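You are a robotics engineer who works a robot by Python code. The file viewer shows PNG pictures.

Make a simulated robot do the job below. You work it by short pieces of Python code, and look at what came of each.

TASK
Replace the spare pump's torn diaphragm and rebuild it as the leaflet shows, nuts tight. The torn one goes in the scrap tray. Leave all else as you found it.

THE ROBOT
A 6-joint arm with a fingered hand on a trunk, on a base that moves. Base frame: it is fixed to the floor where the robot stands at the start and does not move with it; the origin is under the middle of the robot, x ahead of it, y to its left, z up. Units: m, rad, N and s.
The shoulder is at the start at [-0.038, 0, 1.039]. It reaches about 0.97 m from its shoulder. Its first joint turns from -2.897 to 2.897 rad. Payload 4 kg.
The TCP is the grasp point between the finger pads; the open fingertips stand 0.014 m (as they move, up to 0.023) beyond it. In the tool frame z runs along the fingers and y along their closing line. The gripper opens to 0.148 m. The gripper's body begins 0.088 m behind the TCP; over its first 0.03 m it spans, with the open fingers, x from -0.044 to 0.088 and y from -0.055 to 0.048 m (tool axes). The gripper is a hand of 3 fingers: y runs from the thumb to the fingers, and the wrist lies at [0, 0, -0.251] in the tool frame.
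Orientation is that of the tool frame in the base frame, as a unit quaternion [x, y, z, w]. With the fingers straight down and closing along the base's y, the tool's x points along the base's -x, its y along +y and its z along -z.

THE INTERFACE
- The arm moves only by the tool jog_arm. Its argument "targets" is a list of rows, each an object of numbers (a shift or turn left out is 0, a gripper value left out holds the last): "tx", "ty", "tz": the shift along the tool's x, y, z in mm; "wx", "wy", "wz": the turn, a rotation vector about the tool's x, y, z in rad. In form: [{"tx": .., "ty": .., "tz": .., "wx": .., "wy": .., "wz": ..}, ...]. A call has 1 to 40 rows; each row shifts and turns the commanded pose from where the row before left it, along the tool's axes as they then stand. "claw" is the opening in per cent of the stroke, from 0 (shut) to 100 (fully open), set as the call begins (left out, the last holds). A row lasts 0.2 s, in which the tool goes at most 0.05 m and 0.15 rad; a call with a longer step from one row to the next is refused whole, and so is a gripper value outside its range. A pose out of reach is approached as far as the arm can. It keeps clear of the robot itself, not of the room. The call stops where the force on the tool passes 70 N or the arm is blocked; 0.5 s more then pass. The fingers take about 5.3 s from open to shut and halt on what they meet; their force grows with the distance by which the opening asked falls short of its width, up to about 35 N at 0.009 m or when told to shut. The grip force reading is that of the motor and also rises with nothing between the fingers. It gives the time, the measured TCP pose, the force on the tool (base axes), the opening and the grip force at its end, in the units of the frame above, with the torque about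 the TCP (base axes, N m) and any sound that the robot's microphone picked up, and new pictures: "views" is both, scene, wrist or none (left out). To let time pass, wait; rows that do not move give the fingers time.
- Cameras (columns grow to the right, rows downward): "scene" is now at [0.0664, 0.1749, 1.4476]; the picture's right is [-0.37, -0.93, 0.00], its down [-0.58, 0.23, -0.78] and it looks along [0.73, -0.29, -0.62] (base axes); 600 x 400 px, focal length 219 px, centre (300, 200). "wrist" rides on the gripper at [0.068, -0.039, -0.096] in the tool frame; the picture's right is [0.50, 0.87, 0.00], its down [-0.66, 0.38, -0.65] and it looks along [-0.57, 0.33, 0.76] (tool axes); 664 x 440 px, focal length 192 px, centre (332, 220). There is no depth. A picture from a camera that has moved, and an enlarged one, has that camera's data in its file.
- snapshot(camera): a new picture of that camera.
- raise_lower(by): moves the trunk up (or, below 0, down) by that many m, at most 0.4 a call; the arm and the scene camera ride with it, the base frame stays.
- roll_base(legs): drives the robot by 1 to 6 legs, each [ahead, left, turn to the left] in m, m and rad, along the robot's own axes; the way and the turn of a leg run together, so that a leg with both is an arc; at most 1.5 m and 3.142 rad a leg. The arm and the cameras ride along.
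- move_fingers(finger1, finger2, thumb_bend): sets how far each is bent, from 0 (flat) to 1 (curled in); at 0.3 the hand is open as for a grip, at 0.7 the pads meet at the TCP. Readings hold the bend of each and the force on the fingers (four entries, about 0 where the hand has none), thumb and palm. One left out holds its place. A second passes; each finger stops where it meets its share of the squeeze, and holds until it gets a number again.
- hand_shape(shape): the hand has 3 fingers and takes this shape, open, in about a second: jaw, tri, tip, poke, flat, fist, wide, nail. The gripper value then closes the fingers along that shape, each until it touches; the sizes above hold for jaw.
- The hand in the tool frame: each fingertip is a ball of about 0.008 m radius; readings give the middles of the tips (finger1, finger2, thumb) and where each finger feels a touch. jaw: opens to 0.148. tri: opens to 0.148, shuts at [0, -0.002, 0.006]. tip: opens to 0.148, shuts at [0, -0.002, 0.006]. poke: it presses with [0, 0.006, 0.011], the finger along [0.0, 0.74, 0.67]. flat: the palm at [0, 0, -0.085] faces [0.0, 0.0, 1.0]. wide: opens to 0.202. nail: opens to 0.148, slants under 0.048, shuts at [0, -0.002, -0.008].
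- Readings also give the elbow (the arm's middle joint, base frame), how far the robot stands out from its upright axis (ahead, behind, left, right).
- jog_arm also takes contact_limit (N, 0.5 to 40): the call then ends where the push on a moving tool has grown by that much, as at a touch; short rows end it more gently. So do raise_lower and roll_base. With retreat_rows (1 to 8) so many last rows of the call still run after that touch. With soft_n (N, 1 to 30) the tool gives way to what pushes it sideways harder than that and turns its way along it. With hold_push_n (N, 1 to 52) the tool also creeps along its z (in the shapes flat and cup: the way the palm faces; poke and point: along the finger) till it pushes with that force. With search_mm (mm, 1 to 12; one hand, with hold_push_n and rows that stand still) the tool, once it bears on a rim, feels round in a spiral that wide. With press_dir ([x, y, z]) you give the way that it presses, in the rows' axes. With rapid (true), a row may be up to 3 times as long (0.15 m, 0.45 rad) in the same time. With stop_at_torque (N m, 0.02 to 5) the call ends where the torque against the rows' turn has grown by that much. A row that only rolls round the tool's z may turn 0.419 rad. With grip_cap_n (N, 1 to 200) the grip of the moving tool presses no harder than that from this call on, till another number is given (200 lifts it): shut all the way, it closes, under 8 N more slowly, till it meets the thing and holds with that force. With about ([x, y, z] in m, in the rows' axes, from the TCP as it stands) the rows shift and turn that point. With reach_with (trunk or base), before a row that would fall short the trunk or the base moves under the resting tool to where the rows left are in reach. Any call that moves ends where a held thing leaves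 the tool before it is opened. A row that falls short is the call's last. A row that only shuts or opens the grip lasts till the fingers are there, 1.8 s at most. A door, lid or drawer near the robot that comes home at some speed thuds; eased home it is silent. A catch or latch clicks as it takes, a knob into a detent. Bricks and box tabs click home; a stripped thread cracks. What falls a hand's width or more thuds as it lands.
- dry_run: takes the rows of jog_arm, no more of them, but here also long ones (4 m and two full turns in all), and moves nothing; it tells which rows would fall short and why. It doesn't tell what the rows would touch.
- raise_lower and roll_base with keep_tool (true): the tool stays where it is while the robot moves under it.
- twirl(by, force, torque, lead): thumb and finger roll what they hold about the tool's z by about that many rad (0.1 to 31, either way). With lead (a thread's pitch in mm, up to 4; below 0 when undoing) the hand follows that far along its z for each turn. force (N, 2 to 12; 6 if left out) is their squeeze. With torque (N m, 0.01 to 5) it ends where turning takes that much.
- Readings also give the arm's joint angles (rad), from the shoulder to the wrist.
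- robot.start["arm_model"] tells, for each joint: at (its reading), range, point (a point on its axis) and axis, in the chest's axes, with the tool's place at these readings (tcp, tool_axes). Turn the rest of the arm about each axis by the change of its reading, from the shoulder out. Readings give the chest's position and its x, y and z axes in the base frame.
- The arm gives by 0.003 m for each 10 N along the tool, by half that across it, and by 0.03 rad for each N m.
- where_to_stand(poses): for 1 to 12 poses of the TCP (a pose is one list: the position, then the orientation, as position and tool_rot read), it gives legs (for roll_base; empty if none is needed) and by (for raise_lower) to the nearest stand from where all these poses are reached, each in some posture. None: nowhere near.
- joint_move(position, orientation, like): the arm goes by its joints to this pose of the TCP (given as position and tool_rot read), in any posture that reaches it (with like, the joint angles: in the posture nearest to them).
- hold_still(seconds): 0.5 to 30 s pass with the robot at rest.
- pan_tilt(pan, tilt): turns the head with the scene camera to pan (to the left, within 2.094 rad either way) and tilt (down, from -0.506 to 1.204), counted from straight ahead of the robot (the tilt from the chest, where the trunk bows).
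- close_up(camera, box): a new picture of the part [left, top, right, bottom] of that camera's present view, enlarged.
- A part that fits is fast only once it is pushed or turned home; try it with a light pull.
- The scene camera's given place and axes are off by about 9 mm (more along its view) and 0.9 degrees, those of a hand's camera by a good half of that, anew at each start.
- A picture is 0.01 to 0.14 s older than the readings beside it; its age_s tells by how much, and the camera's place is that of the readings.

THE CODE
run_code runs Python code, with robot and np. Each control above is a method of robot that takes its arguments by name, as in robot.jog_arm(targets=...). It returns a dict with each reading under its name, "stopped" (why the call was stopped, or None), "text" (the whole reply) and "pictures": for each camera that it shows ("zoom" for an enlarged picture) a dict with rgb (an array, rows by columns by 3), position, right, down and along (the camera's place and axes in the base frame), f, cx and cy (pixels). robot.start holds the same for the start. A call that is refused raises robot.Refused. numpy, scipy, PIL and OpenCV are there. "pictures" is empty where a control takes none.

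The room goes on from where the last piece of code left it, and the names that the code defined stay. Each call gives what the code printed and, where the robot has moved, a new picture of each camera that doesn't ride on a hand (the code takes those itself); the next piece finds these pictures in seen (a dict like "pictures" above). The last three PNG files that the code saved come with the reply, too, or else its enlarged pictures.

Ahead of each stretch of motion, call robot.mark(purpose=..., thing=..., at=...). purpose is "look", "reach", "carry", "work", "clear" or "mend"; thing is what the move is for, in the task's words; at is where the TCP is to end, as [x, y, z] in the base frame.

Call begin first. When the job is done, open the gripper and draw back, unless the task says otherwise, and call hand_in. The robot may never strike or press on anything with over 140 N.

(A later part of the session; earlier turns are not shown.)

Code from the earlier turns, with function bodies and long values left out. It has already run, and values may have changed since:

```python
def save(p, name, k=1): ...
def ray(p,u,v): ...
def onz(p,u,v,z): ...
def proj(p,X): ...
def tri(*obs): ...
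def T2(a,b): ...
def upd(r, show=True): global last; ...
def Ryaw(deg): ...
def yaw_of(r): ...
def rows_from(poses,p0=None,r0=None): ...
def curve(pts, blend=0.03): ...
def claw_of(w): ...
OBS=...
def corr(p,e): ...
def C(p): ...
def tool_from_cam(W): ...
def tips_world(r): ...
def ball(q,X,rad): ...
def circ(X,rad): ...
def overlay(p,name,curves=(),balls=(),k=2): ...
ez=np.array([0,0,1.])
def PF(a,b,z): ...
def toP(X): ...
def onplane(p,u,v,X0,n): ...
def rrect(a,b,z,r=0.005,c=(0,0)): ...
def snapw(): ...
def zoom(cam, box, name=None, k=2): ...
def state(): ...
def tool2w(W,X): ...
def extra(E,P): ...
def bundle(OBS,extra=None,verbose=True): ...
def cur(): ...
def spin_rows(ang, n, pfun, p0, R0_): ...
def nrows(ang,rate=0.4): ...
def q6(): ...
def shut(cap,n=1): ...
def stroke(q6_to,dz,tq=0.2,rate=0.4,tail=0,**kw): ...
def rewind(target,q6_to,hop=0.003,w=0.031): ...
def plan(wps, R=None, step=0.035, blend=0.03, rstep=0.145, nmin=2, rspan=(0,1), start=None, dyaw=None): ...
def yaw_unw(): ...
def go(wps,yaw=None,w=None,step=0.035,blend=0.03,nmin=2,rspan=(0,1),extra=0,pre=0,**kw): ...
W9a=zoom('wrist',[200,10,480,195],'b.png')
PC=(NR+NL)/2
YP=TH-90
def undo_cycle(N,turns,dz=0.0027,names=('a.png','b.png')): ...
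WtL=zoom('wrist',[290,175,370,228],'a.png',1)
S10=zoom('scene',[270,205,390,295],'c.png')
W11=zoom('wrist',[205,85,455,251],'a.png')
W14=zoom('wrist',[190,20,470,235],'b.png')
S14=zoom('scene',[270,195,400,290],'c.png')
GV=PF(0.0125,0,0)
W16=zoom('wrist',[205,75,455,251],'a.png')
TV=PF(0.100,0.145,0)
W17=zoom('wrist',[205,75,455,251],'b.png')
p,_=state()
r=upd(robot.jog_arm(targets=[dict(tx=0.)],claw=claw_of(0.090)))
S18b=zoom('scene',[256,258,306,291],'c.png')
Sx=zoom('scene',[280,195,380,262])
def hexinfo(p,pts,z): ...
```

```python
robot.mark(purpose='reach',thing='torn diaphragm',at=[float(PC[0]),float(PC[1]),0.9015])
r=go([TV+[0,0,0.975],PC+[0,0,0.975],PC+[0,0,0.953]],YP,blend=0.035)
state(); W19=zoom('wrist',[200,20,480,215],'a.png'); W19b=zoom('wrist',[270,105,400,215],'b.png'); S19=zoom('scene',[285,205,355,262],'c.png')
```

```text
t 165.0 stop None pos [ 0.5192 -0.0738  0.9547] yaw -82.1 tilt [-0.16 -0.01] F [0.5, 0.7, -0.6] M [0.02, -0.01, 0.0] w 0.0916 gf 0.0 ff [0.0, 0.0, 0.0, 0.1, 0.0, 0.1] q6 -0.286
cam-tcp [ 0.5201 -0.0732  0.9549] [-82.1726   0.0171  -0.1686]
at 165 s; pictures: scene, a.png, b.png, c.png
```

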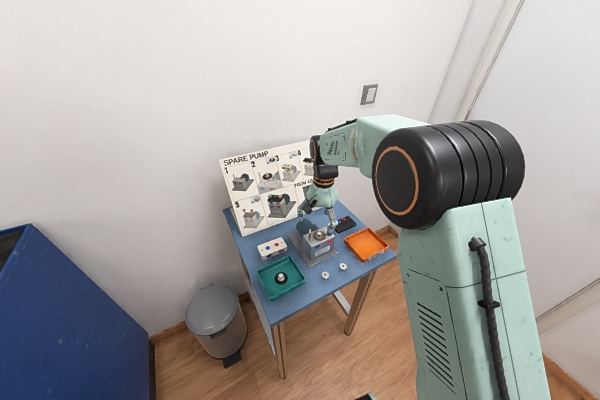

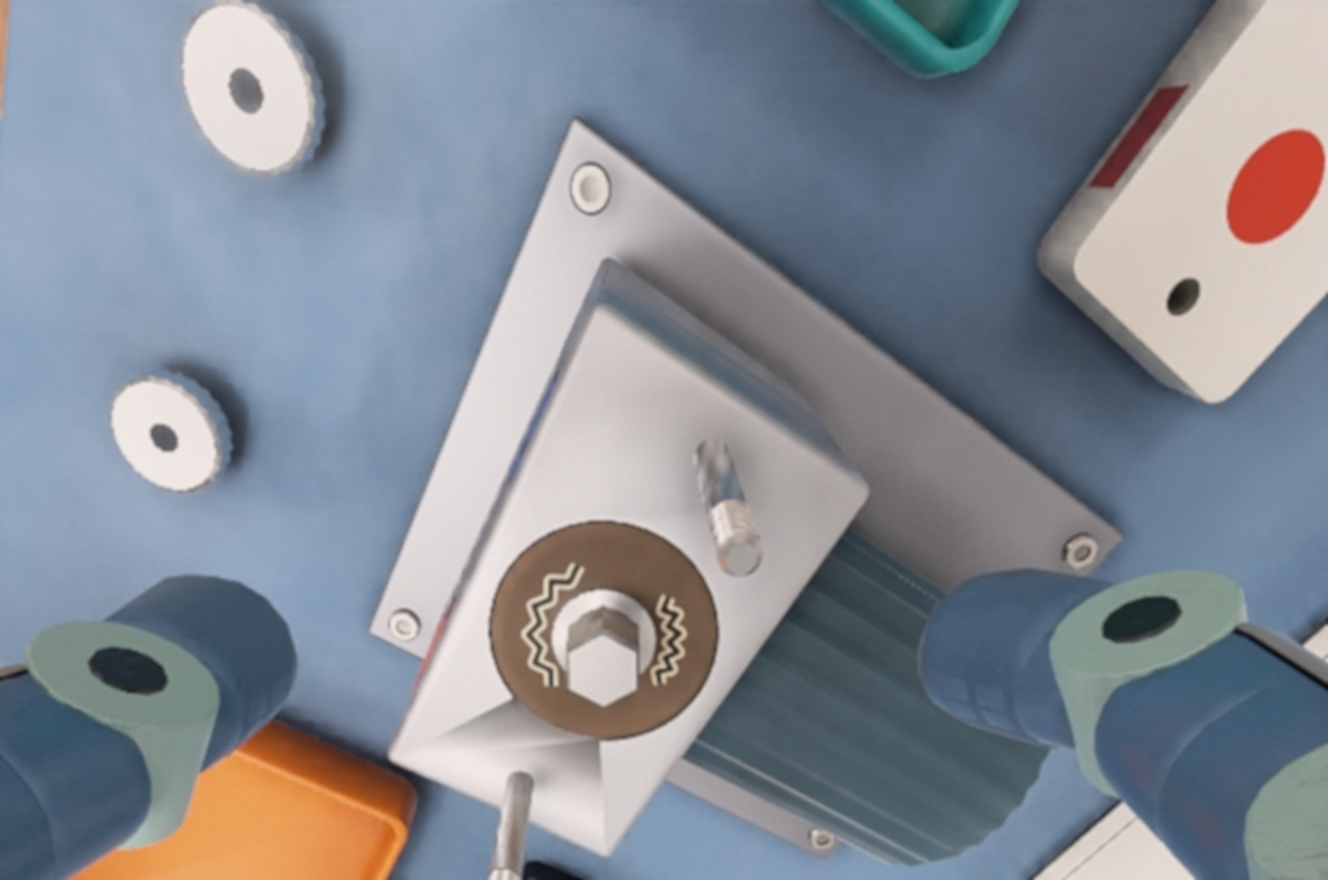

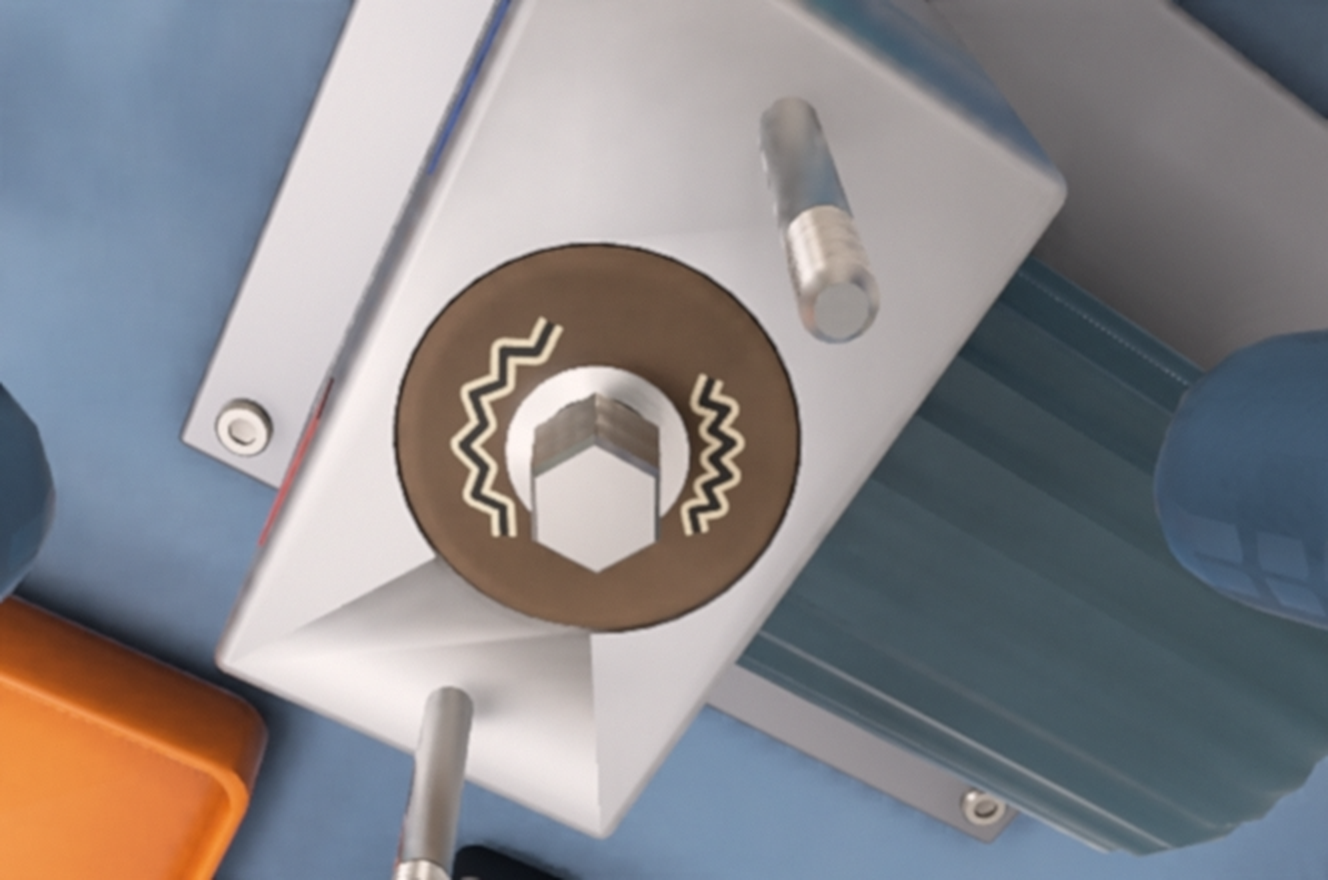

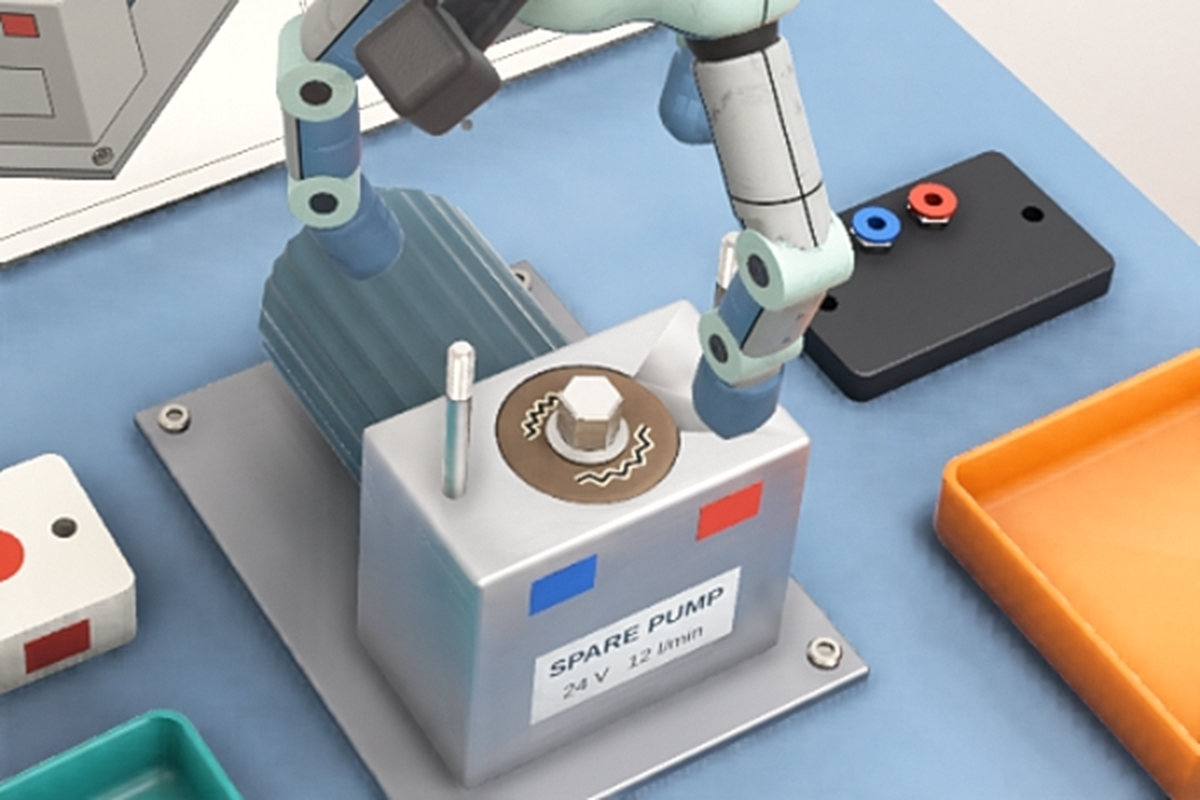

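```python
OBS['scFL']+=[(W19,590,189),(W14,574,118)]
OBS['scFR']+=[(W19b,241,430),(W14,412,554),(S19,825,651)]
OBS['scBL']+=[(W19,1082,552),(W14,1066,478),(S19,173,415),(W16,1230,401),(W17,1127,305)]
OBS['scBR']+=[(W19b,985,807)]
OBS['cFL']+=[(W19,576,119),(W14,557,48)]
OBS['cBL']=[(W19,1122,538),(W14,1103,462),(S19,135,415),(W16,1280,379),(W17,1167,288),(W9a,67,384)]
OBS['studL']=[(W19b,840,311),(W14,689,464),(S19,460,347),(W16,751,513),(W11,704,364)]
OBS['studR']+=[(W14,474,853)]
OBS['portB']+=[(W11,682,617)]; OBS['portR']+=[(W11,594,744)]; OBS['cBL']+=[(W11,1277,298)]
OBS['oldhex']=[(W19b,596,510),(S19,591,396)]
OBS['tabNutR']+=[(W19,164,438),(W14,168,371),(W17,127,178)]
OBS['tabNutL']=[(WtL,632,546),(W19,246,91),(S10,557,620)]
E,PT=bundle(OBS,extra)
```

```text
nutR [ 0.523  -0.1115  0.9365] [[0.3, -0.1], [-0.3, 0.2], [-0.3, -0.0], [0.1, 0.3], [-0.3, 0.4], [-0.0, -0.3], [-0.0, 0.0]]
nutL [ 0.5131 -0.0361  0.9365] [[0.1, -0.4], [0.6, -0.2], [0.3, -0.3], [-0.2, 0.2], [0.1, -0.3], [-0.2, 0.1], [-0.2, 0.1]]
portB [ 0.5305 -0.0616  0.9274] [[-0.3, 0.1], [-0.1, -0.1], [-0.1, -0.1], [0.1, 0.1], [-0.1, 0.1], [-0.1, -0.2], [0.2, 0.1], [0.1, 0.1], [0.0, 0.0]]
portR [ 0.5333 -0.0824  0.9275] [[-0.2, -0.1], [-0.3, 0.3], [0.1, -0.3], [0.3, -0.1], [0.2, -0.3], [-0.1, -0.2], [0.1, 0.6], [0.8, -0.0], [0.1, 0.2], [-0.3, -0.4]]
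scFR [ 0.4894 -0.1341  0.8088] [[0.2, 0.1], [0.2, 0.3], [-0.3, 0.1], [0.6, -0.6], [-0.0, 0.3], [0.0, 0.0], [0.6, 0.3], [0.4, 0.1]]
scBR [ 0.64   -0.1139  0.8095] [[0.1, -0.1], [-0.4, -0.1], [0.6, 0.2], [-0.0, -0.2], [0.1, 0.3]]
scBL [ 0.6261 -0.003   0.8089] [[-0.3, 0.2], [-0.1, 0.1], [-0.4, 0.3], [-0.1, 0.1], [0.3, 0.5], [0.0, -0.3], [0.2, 0.1], [-0.1, 0.0], [-0.3, 0.1]]
scFL [ 0.4751 -0.0229  0.809 ] [[-0.5, -0.7], [-0.4, -0.1], [-0.1, 0.1], [-0.0, -0.0], [-0.0, -0.1], [-0.2, -0.3]]
cFR [ 0.4823 -0.1432  0.8049] [[-0.7, -0.8], [-0.2, -0.2], [-0.4, -0.2], [-0.3, 0.0]]
cBR [ 0.6494 -0.1213  0.8051] [[0.4, -0.2], [-0.6, 0.2], [0.7, 0.1]]
tFR [ 0.403  -0.3413  0.799 ] [[0.4, 0.5], [-0.1, 0.1], [0.4, -0.4], [-0.0, -0.1]]
rTL [ 0.4919 -0.0922  0.8796] [[0.1, 0.7], [0.2, 0.2], [0.2, 0.2]]
rTR [ 0.4944 -0.1101  0.8794] [[-0.3, -0.3], [0.0, -0.1], [-0.2, 0.0]]
lfL [ 0.7437 -0.1374  0.8404] [[0.0, 0.2], [0.3, 0.2], [0.2, -0.2], [0.4, -0.1], [0.1, 0.3]]
lfR [ 0.7496 -0.1835  0.8404] [[0.1, -0.0], [0.2, -0.3], [0.3, 0.1]]
lfB [ 0.7504 -0.1536  0.8474] [[-0.1, 0.1], [0.2, -0.3], [0.3, 0.4]]
lfRd [ 0.7521 -0.1663  0.8474] [[0.2, -0.1], [0.2, -0.3], [0.3, 0.0]]
lfC [ 0.7378 -0.2464  0.8055] [[-0.1, -0.6], [-0.6, 0.4], [-0.5, -0.1], [-0.7, -0.4]]
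dia [0.4584 0.0844 0.8232] [[0.1, 0.3], [0.2, 0.3], [-0.1, 0.2], [-0.1, -0.5], [0.0, 0.1]]
tabNutR [ 0.4213 -0.1226  0.8174] [[-0.0, -0.0], [0.2, 0.2], [-0.2, -0.1], [0.4, 0.2], [0.3, -0.1], [-0.3, -0.0]]
studR [ 0.523  -0.1114  0.9357] [[-0.3, -0.1], [0.1, -0.0], [-0.6, 0.1]]
cFL [ 0.4661 -0.0158  0.8056] [[-0.2, 0.1], [-0.5, 0.8], [-0.5, 0.6], [-0.3, 0.2], [0.1, -0.3]]
bTL [ 0.4856 -0.0449  0.8796] [[0.2, 0.1], [0.2, -0.5], [-0.1, -0.8]]
bBR [ 0.488  -0.0623  0.8677] [[-0.4, 0.1], [-0.5, -0.6], [0.4, -0.0]]
cBL [0.6331 0.006  0.8052] [[-0.5, -0.3], [0.1, 0.0], [0.0, 0.3], [-0.0, 0.5], [0.6, 0.1], [0.0, 0.1], [0.0, -0.1]]
studL [ 0.513  -0.036   0.9359] [[-0.1, -0.4], [0.1, 0.3], [0.7, -0.2], [0.0, -0.1], [0.2, 0.2]]
oldhex [ 0.5186 -0.0742  0.8986] [[0.1, 0.1], [0.0, 0.3]]
tabNutL [ 0.4134 -0.0516  0.8174] [[0.0, -0.0], [-0.1, 0.0], [0.3, -0.1]]
[[ 0.1493 -0.3887  1.1327 -0.0945  0.3533  0.1028 -0.3276 -0.2017  0.041 ]
 [ 0.3658  0.0093  0.9156  0.5068 -0.2866 -0.0097  0.1213  0.1966  0.0144]
 [ 0.3742 -0.0623  0.9171 -0.497  -0.1307 -0.0173  0.0534 -0.192  -0.014 ]
 [ 0.3743 -0.0621  0.9265 -0.2648  0.1997  0.3751 -0.0827 -0.1974  0.0481]
 [ 0.4466 -0.0813  1.092  -0.841   0.0438 -0.3057  0.3488  0.4997 -0.4391]
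 [ 0.47   -0.0534  1.0351  1.0306  0.3897 -0.1313 -0.1223  0.3121  0.1552]
 [ 0.4732 -0.0106  1.052  -0.7807 -0.5523  0.0982 -0.8445 -0.0102 -0.4549]
 [ 0.4814 -0.0083  1.0044 -0.1893  0.5952  0.5273 -0.8125 -0.4947  0.4223]
 [ 0.4832 -0.0101  1.0617 -0.237   0.2446 -0.5402 -0.0045 -0.2564  0.0654]
 [ 0.4864 -0.0092  1.0199  0.128  -0.7992  0.1536  0.5333 -0.0356  0.0506]
 [ 0.4869 -0.0107  1.0397  0.4497  0.2618 -0.767   0.6861  0.7391  0.358 ]
 [ 0.5034 -0.0345  1.0348  0.2614  0.5181  0.1244 -0.0571  0.1009 -0.0523]
 [ 0.5501 -0.0352  1.0653  0.2008 -0.7252  0.3228  0.0389 -0.0894 -0.1133]
 [ 0.5612 -0.0961  1.051   0.113   0.0191  0.0109  0.0922 -0.0955 -0.1069]
 [ 0.5787 -0.0566  1.0349  0.1726 -0.2868  0.0319 -0.0483 -0.3004  0.1956]]
cost 60.74742252915261 scene [-0.0044 -0.0058 -0.0011 -0.0076  0.0059 -0.0096] wrist [ 0.002   0.0022  0.0058 -0.0031  0.0025  0.0067] [0.0002 0.001  0.0011 0.0009 0.0013 0.0013] sd pt0 [0.0002 0.0002 0.0014]
at 165 s; pictures: none, as the robot has not moved
```

```python
NR=np.array([0.5230,-0.1114,0]); NL=np.array([0.5130,-0.0360,0]); PC=(NR+NL)/2
r=go([PC+[0,0,0.94],PC+[0,0,0.9008]],YP,w=0.027,step=0.005,blend=0.005,contact_limit=4); state()
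W20=zoom('wrist',[250,130,410,250],'a.png')
print(r['fingertips'],r.get('touch'))
assert cur()[0][2]<0.904
r=shut(8,2); state(); print(r.get('touch'),r['fingertips'],r.get('mean force'))
W21=zoom('wrist',[250,130,410,250],'b.png'); zoom('scene',[285,205,355,262],'c.png');
```

```text
t 168.2 stop None pos [ 0.5166 -0.0739  0.9006] yaw -82.8 tilt [-0.25  0.07] F [-0.9, 0.9, 1.7] M [-0.01, 0.04, 0.0] w 0.0264 gf 0.1 ff [0.0, 0.4, 0.1, 0.1, 0.2, 0.1] q6 -0.279
cam-tcp [ 0.5175 -0.074   0.9005] [-82.772   -0.0196  -0.2091]
[[0.0191, 0.011, 0.0061], [-0.0181, 0.011, 0.005], [-0.0005, -0.0211, 0.0058]] [None, [-0.0171, 0.0098, 0.015], None]
t 169.8 stop None pos [ 0.5165 -0.074   0.9005] yaw -82.8 tilt [-0.24 -0.1 ] F [0.0, -0.7, 0.5] M [-0.03, -0.01, 0.0] w 0.0087 gf 8.1 ff [7.1, 8.7, 0.1, 0.0, 7.9, 0.1] q6 -0.281
cam-tcp [ 0.5174 -0.0741  0.9004] [-82.7562  -0.1116  -0.2182]
[[0.0057, 0.0031, 0.0047], [-0.0053, 0.0042, 0.0073], [-0.0003, -0.006, 0.006]] [[0.0121, 0.0061, 0.006], [-0.0099, 0.0057, 0.0068], [0.0, -0.0122, 0.0059]] [0.13, -0.59, 1.34]
at 170 s; pictures: scene, a.png, b.png, c.png
```

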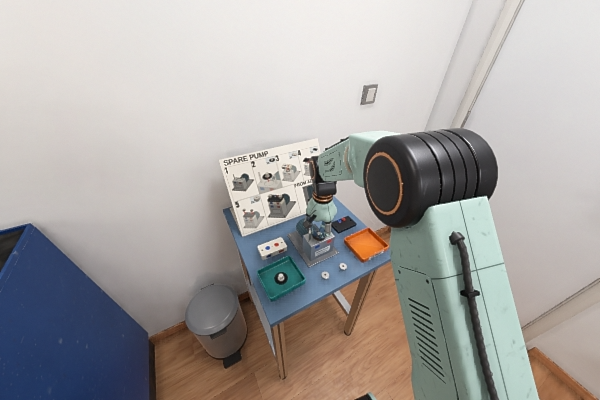

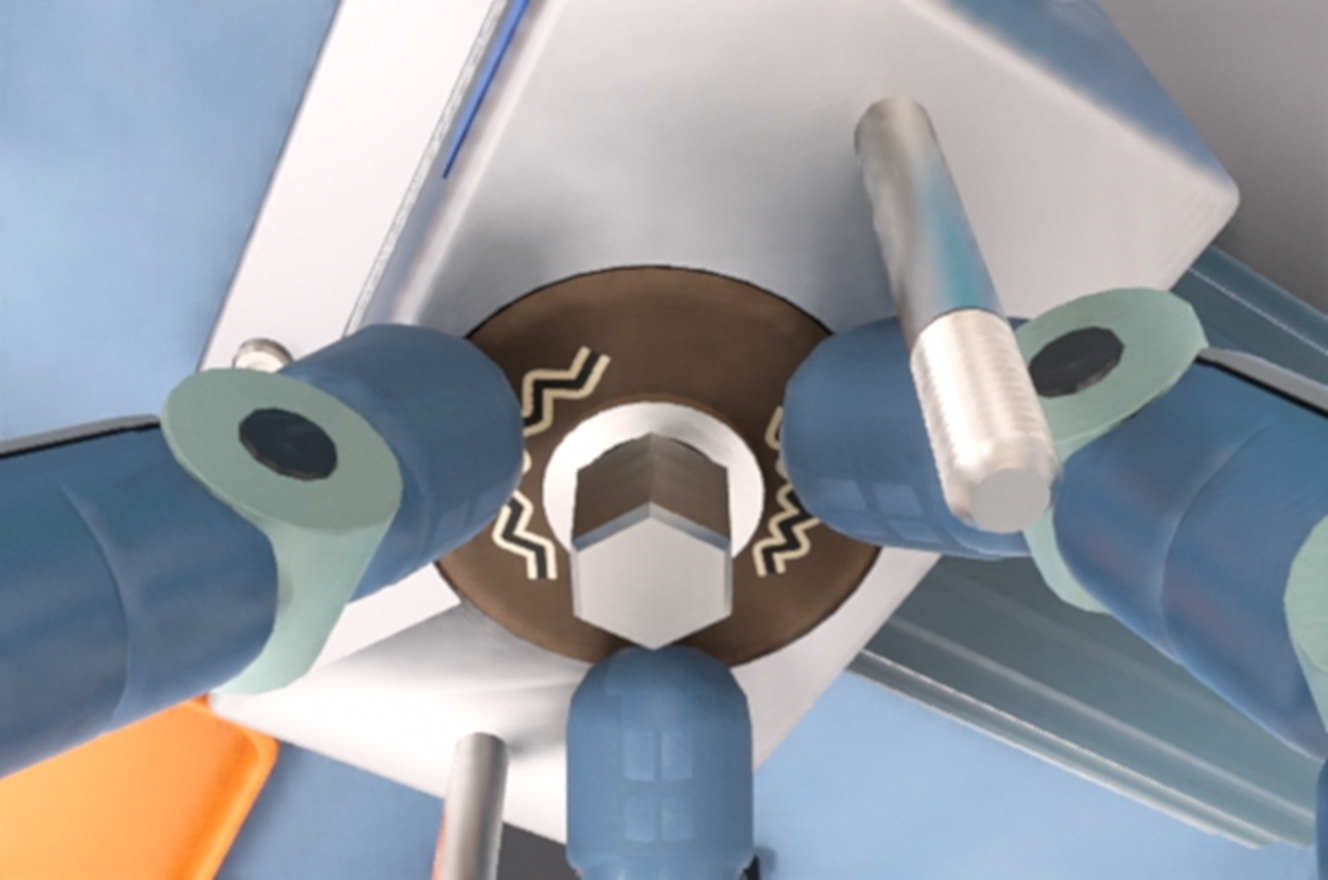

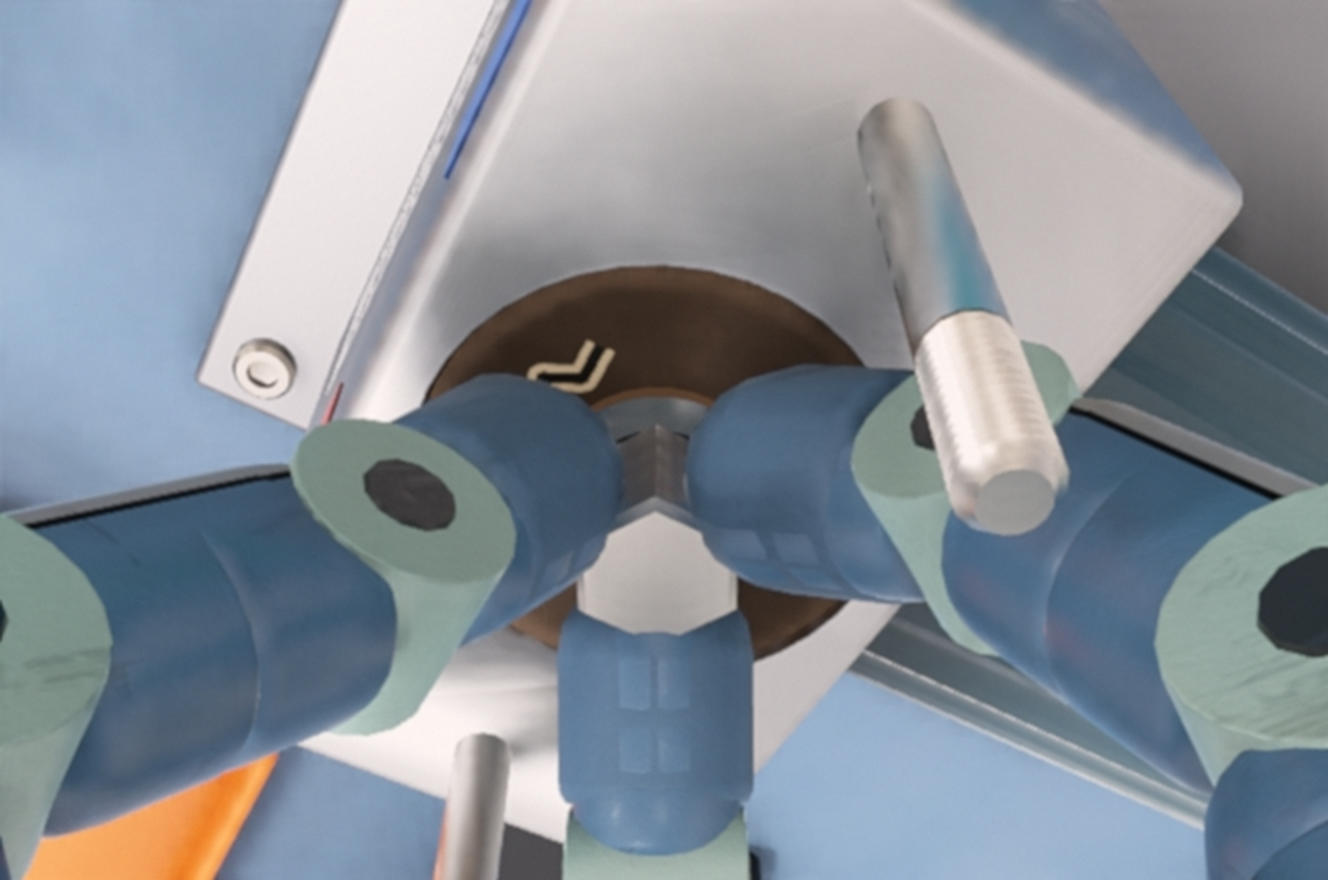

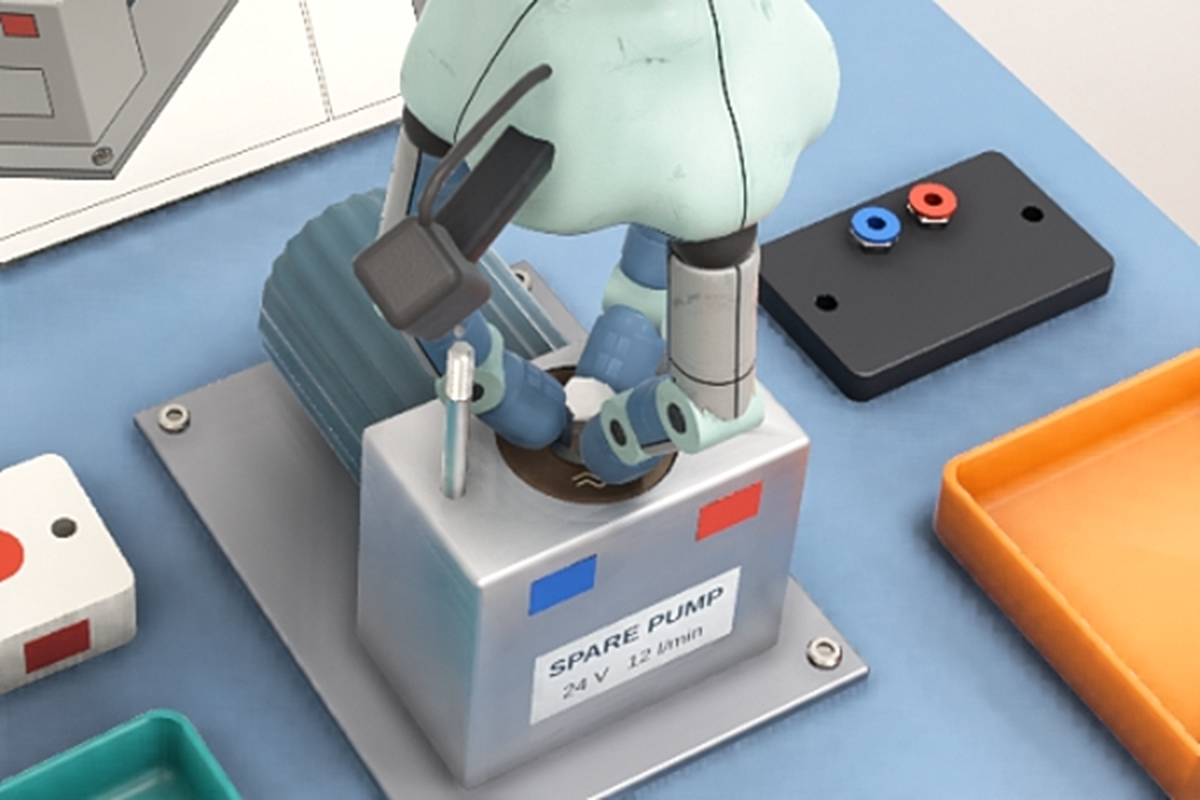

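```python
SC=PF(-0.065,-0.170,0)
robot.mark(purpose='carry',thing='torn diaphragm',at=[float(SC[0]),float(SC[1]),0.824])
r=upd(robot.jog_arm(targets=[dict(tz=-2.),dict(tz=-4.),dict(tz=-5.),dict(tz=-5.)],contact_limit=8))
zoom('wrist',[250,130,410,250],'a.png',1)
assert not r['stopped'] and r['grip_width']>0.005
r=go([PC+[0,0,0.985],SC+[0,0,0.985],SC+[0,0,0.833]],YP,blend=0.03,step=0.03)
state(); zoom('wrist',[200,80,460,270],'b.png'); S22=zoom('scene',[285,205,395,278],'c.png')
```

```text
t 171.1 stop None pos [ 0.516  -0.0731  0.9169] yaw -82.8 tilt [-0.25  0.07] F [1.4, 0.8, 0.3] M [0.02, -0.01, -0.02] w 0.0086 gf 8.0 ff [7.2, 8.4, 0.0, 0.1, 7.6, 0.1] q6 -0.281
t 175.1 stop None pos [ 0.4761 -0.2514  0.8339] yaw -82.1 tilt [-0.05 -0.41] F [0.5, 0.1, 0.3] M [0.01, -0.01, 0.03] w 0.0082 gf 8.1 ff [6.9, 7.2, 0.1, 0.0, 8.4, 0.0] q6 -0.661
cam-tcp [ 0.4766 -0.2512  0.8337] [-82.1311  -0.4042  -0.0966]
at 175 s; pictures: scene, a.png, b.png, c.png
```

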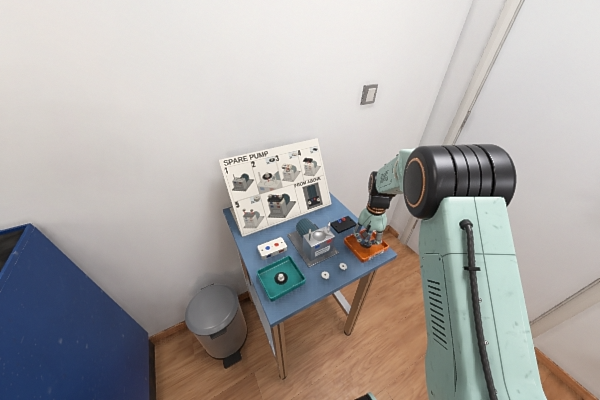

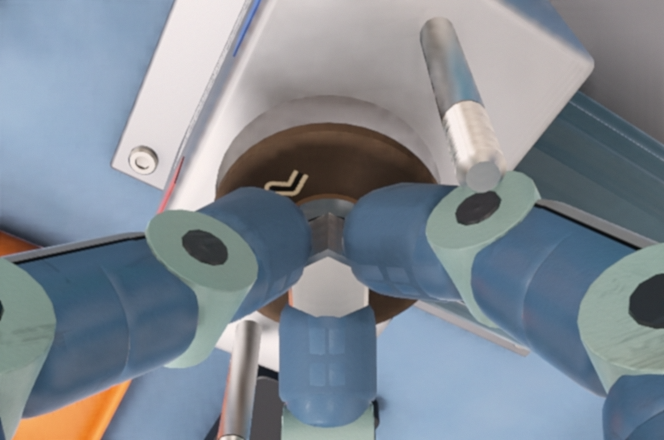

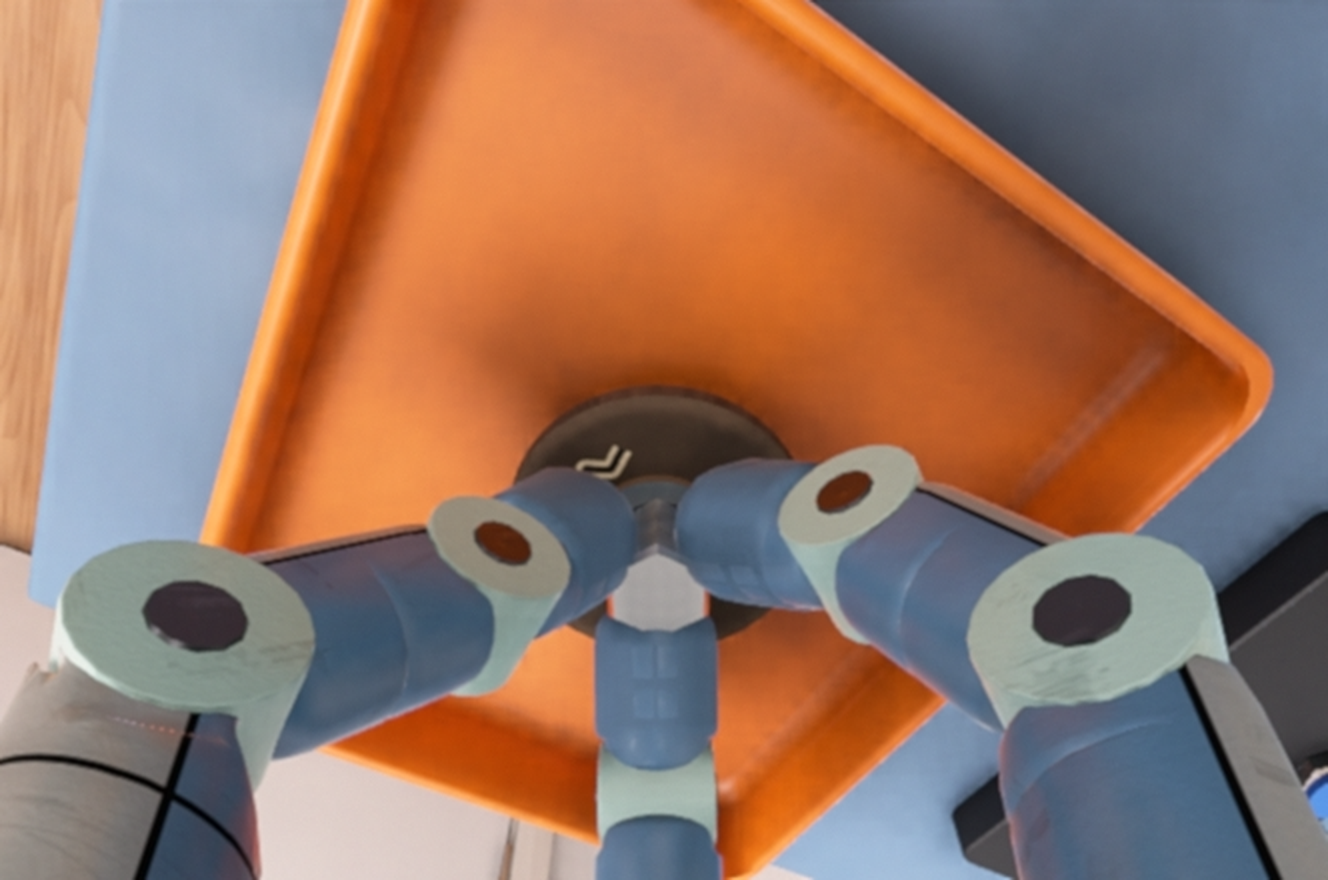

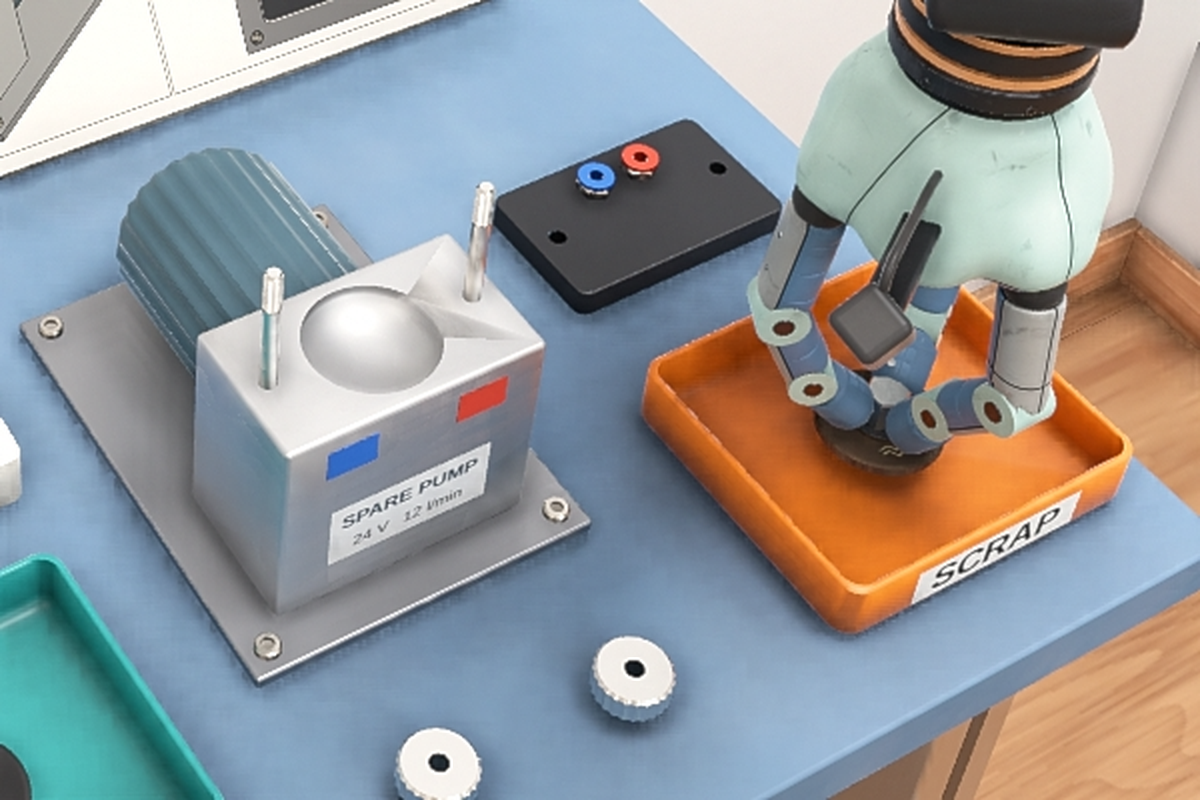

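```python
r=upd(robot.jog_arm(targets=[dict(tz=1.8)]*8,contact_limit=2.5))
p,_=state()
assert r['stopped'] and p[2]<0.829
robot.mark(purpose='clear',thing='torn diaphragm',at=[float(x) for x in p])
r=upd(robot.jog_arm(targets=[dict(tx=0.)],claw=claw_of(0.028)))
zoom('wrist',[250,130,410,250],'a.png',1)
ND=np.array([0.4583,0.0845,0])
robot.mark(purpose='reach',thing='new diaphragm',at=[float(ND[0]),float(ND[1]),0.825])
r=go([SC+[0,0,0.93],PF(-0.09,0,0.975),ND+[0,0,0.93],ND+[0,0,0.848]],YP+2.3,blend=0.06)
state(); W23=zoom('wrist',[250,120,410,240],'b.png'); S23=zoom('scene',[245,215,395,315],'c.png')
overlay(W23,'b.png',[circ(ND+[0,0,0.8232],0.0076),circ(ND+[0,0,0.809],0.022)])
```

```text
t 177.1 stop stopped in row 7: the force on the tool changed by as much as was asked; the commanded pose now lies on the row's line, as far along as the tool got pos [ 0.4772 -0.2506  0.8234] yaw -82.1 tilt [-0.13 -0.5 ] F [-0.2, 0.0, 0.6] M [0.01, 0.0, 0.0] w 0.0084 gf 7.7 ff [7.6, 7.6, 0.1, 0.0, 9.5, 0.1] q6 -0.661
cam-tcp [ 0.4769 -0.2513  0.8231] [-82.1394  -0.4867  -0.1199]
t 178.3 stop None pos [ 0.4771 -0.2507  0.8233] yaw -82.1 tilt [-0.05 -0.41] F [-1.2, 0.2, 0.6] M [0.01, 0.01, 0.01] w 0.0282 gf 0.0 ff [0.1, 0.3, 0.1, 0.0, 0.0, 0.1] q6 -0.661
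t 182.7 stop None pos [0.459  0.084  0.8502] yaw -80.3 tilt [0.06 0.25] F [-0.5, 0.2, 0.1] M [0.02, 0.0, 0.0] w 0.0281 gf 0.0 ff [0.0, 0.0, 0.0, 0.1, 0.1, 0.0] q6 0.033
cam-tcp [0.4592 0.0836 0.8507] [-80.3973   0.1862   0.0441]
at 183 s; pictures: scene, a.png, c.png, b.png
```

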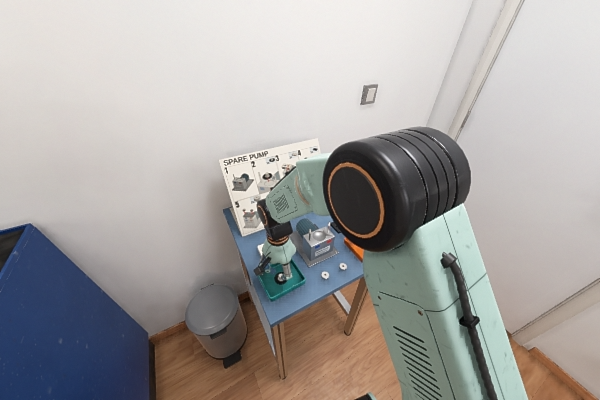

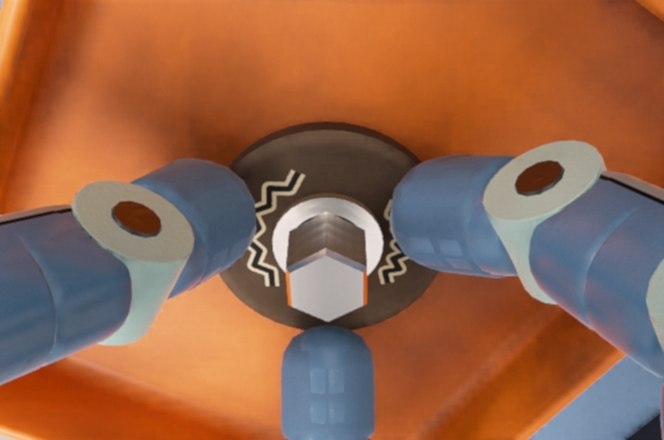

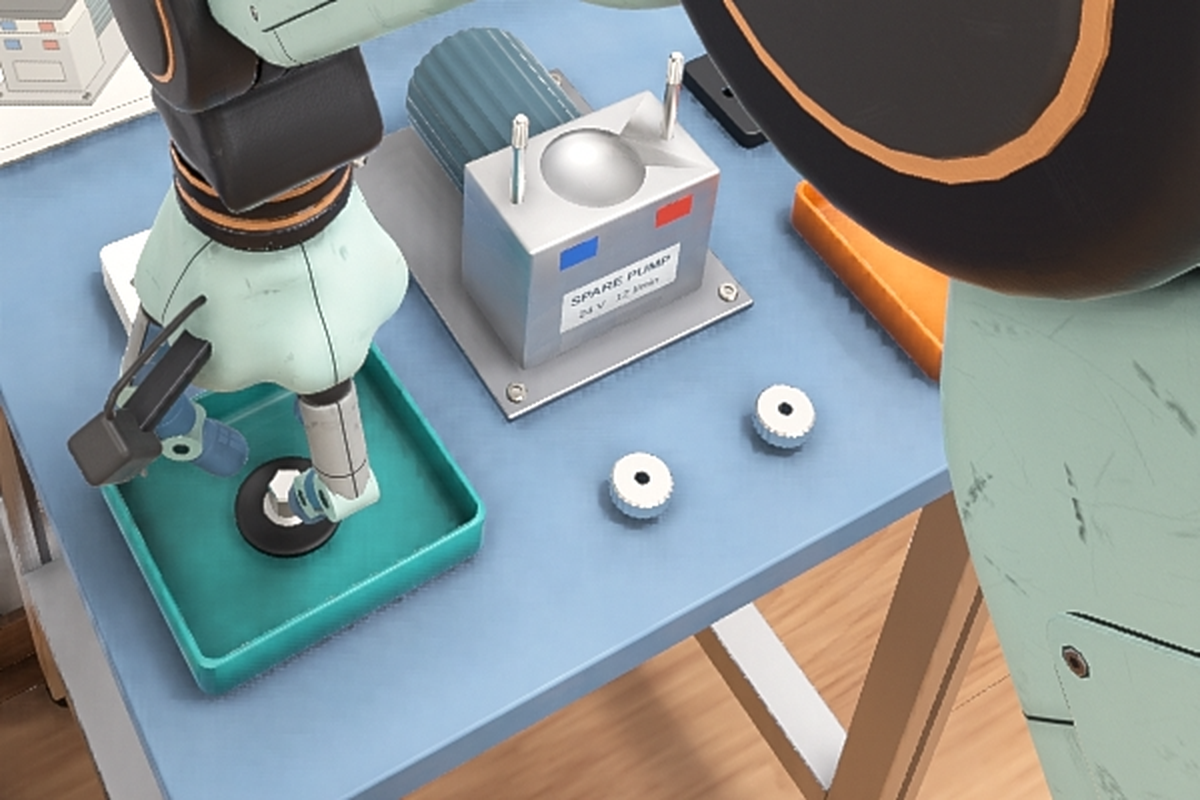

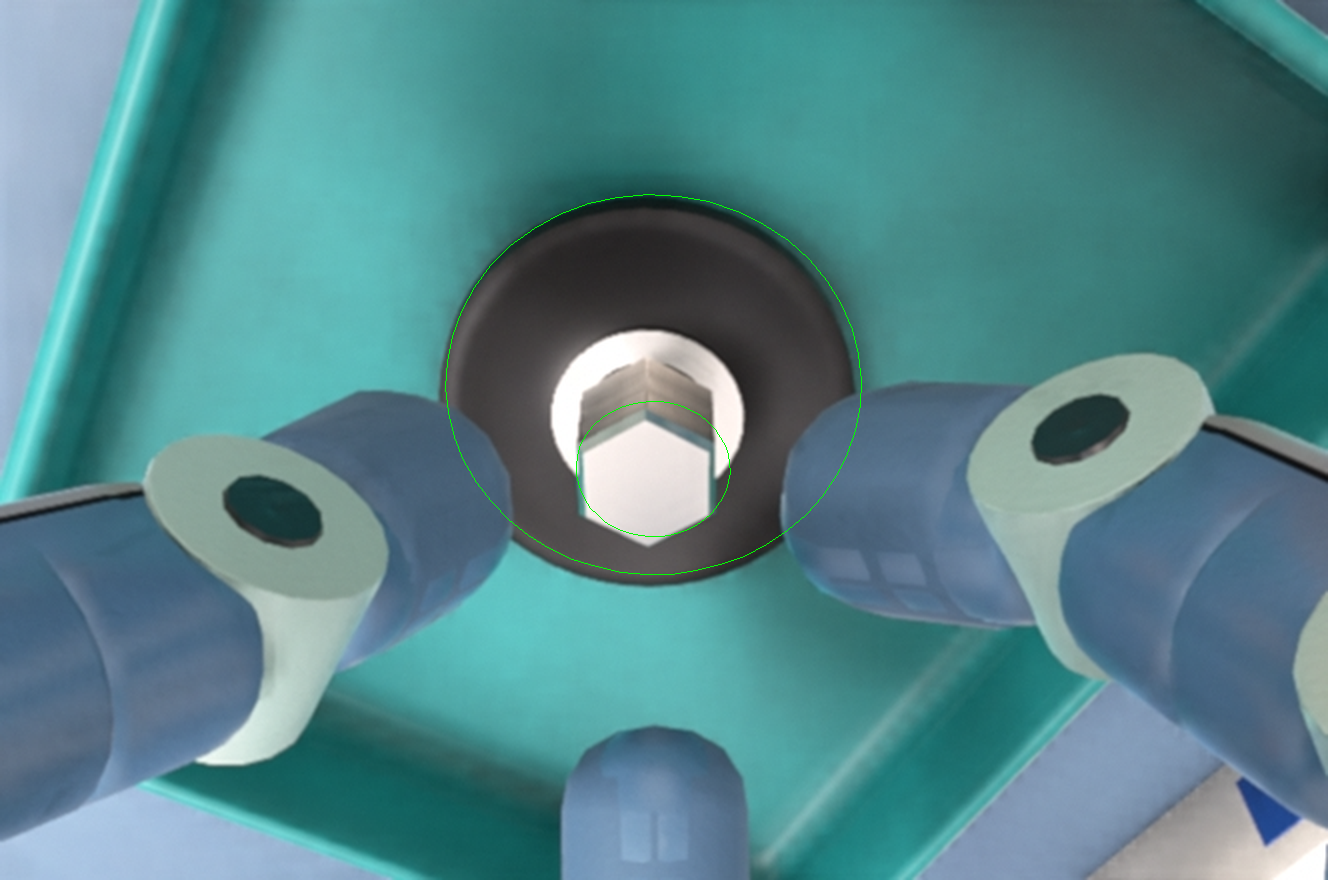

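```python
def seen_at(p,u,v,z):
    # place of a feature, in the frame of cur() (the camera's pose noise cancels)
    return onplane(p,u,v,np.array([0,0,z]),ez)+(cur()[0]-tool_from_cam(p)[0])*[1,1,0]
X=seen_at(W23,647,483,0.8232); print(X)
r=go([[X[0],X[1],0.84],[X[0],X[1],0.8248]],YP+2.3,step=0.005,blend=0.005,contact_limit=3); state()
W24=zoom('wrist',[250,130,410,250],'a.png',1); print(r.get('touch'))
assert cur()[0][2]<0.827
r=shut(8,2); state(); print(r.get('touch'),r['fingertips'],r.get('mean force'))
W25=zoom('wrist',[250,130,410,250],'b.png')
```

```text
[0.4585 0.0835 0.8232]
t 184.7 stop None pos [0.4561 0.0834 0.825 ] yaw -80.3 tilt [0.15 0.18] F [-1.0, -0.5, 0.2] M [-0.02, -0.04, 0.0] w 0.0281 gf 0.1 ff [0.1, 0.0, 0.1, 0.0, 0.1, 0.0] q6 0.033
cam-tcp [0.4575 0.0835 0.8247] [-80.3605   0.1333   0.1661]
None
t 186.3 stop None pos [0.4561 0.0834 0.8249] yaw -80.3 tilt [0.15 0.18] F [-0.7, 0.5, -0.2] M [0.02, 0.01, -0.01] w 0.0094 gf 7.5 ff [7.1, 7.2, 0.0, 0.1, 7.1, 0.0] q6 0.033
cam-tcp [0.4575 0.0835 0.8246] [-80.3619   0.1311   0.1548]
[[0.0064, 0.0048, 0.0049], [-0.0051, 0.0032, 0.006], [-0.0002, -0.0062, 0.006]] [[0.0109, 0.0063, 0.0054], [-0.0097, 0.0062, 0.0055], [-0.0003, -0.0104, 0.0056]] [-0.19, 0.0, 0.26]
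at 186 s; pictures: scene, a.png, b.png
```

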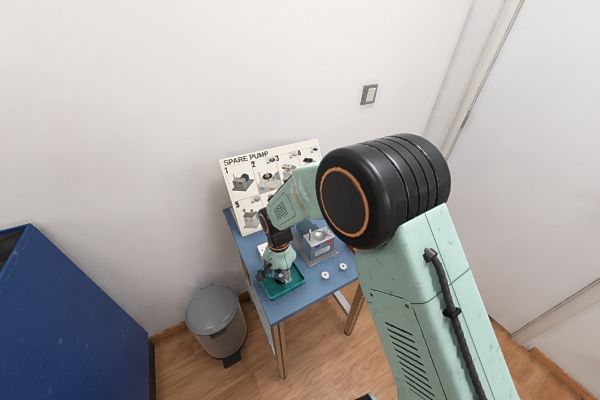

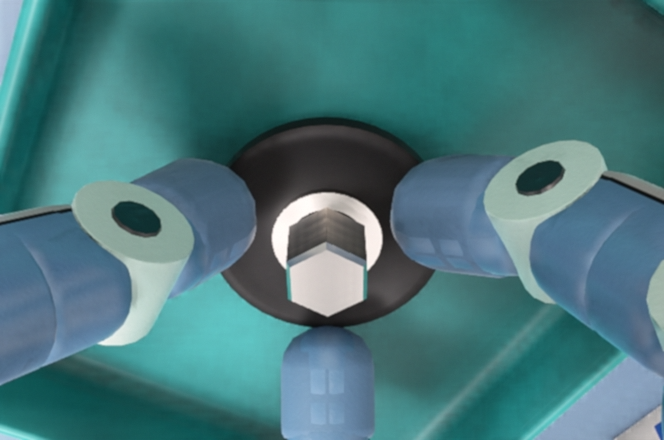

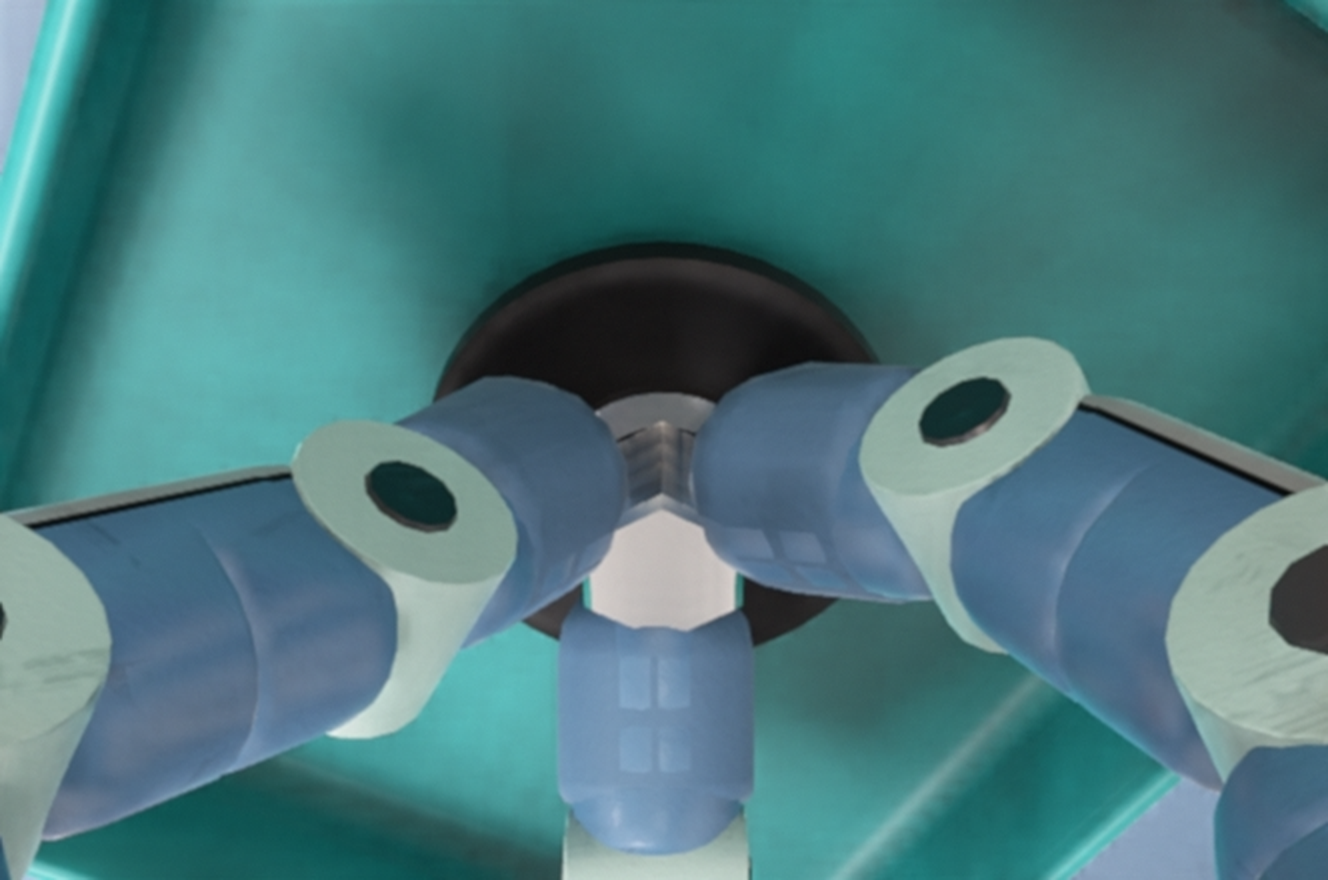

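```python
robot.mark(purpose='carry',thing='new diaphragm',at=[float(PC[0]),float(PC[1]),0.901])
p,_=cur()
r=go([[p[0],p[1],0.99],PC+[0,0,0.99],PC+[0,0,0.955]],YP,blend=0.035,step=0.03); state()
assert not r['stopped']
r=go([PC+[0,0,0.945],PC+[0,0,0.912]],YP,step=0.005,blend=0.004,contact_limit=3); state()
W26=zoom('wrist',[250,130,410,250],'a.png'); W26f=zoom('wrist',[200,20,500,230],'b.png'); S26=zoom('scene',[285,205,355,262],'c.png')
```

```text
t 190.0 stop None pos [ 0.5176 -0.0732  0.9543] yaw -82.5 tilt [-0.31 -0.18] F [0.3, -0.1, 0.1] M [-0.01, -0.02, -0.01] w 0.0094 gf 8.0 ff [7.1, 7.3, 0.0, 0.0, 7.1, 0.0] q6 -0.283
cam-tcp [ 0.519  -0.0732  0.9544] [-82.4379  -0.1043  -0.254 ]
t 192.7 stop None pos [ 0.519  -0.0739  0.912 ] yaw -82.3 tilt [-0.31 -0.18] F [0.0, 1.1, -0.2] M [0.0, 0.02, 0.0] w 0.0098 gf 7.9 ff [7.0, 7.5, 0.0, 0.0, 7.6, 0.1] q6 -0.284
cam-tcp [ 0.5194 -0.0736  0.9129] [-82.2885  -0.1327  -0.303 ]
at 193 s; pictures: scene, a.png, b.png, c.png
```

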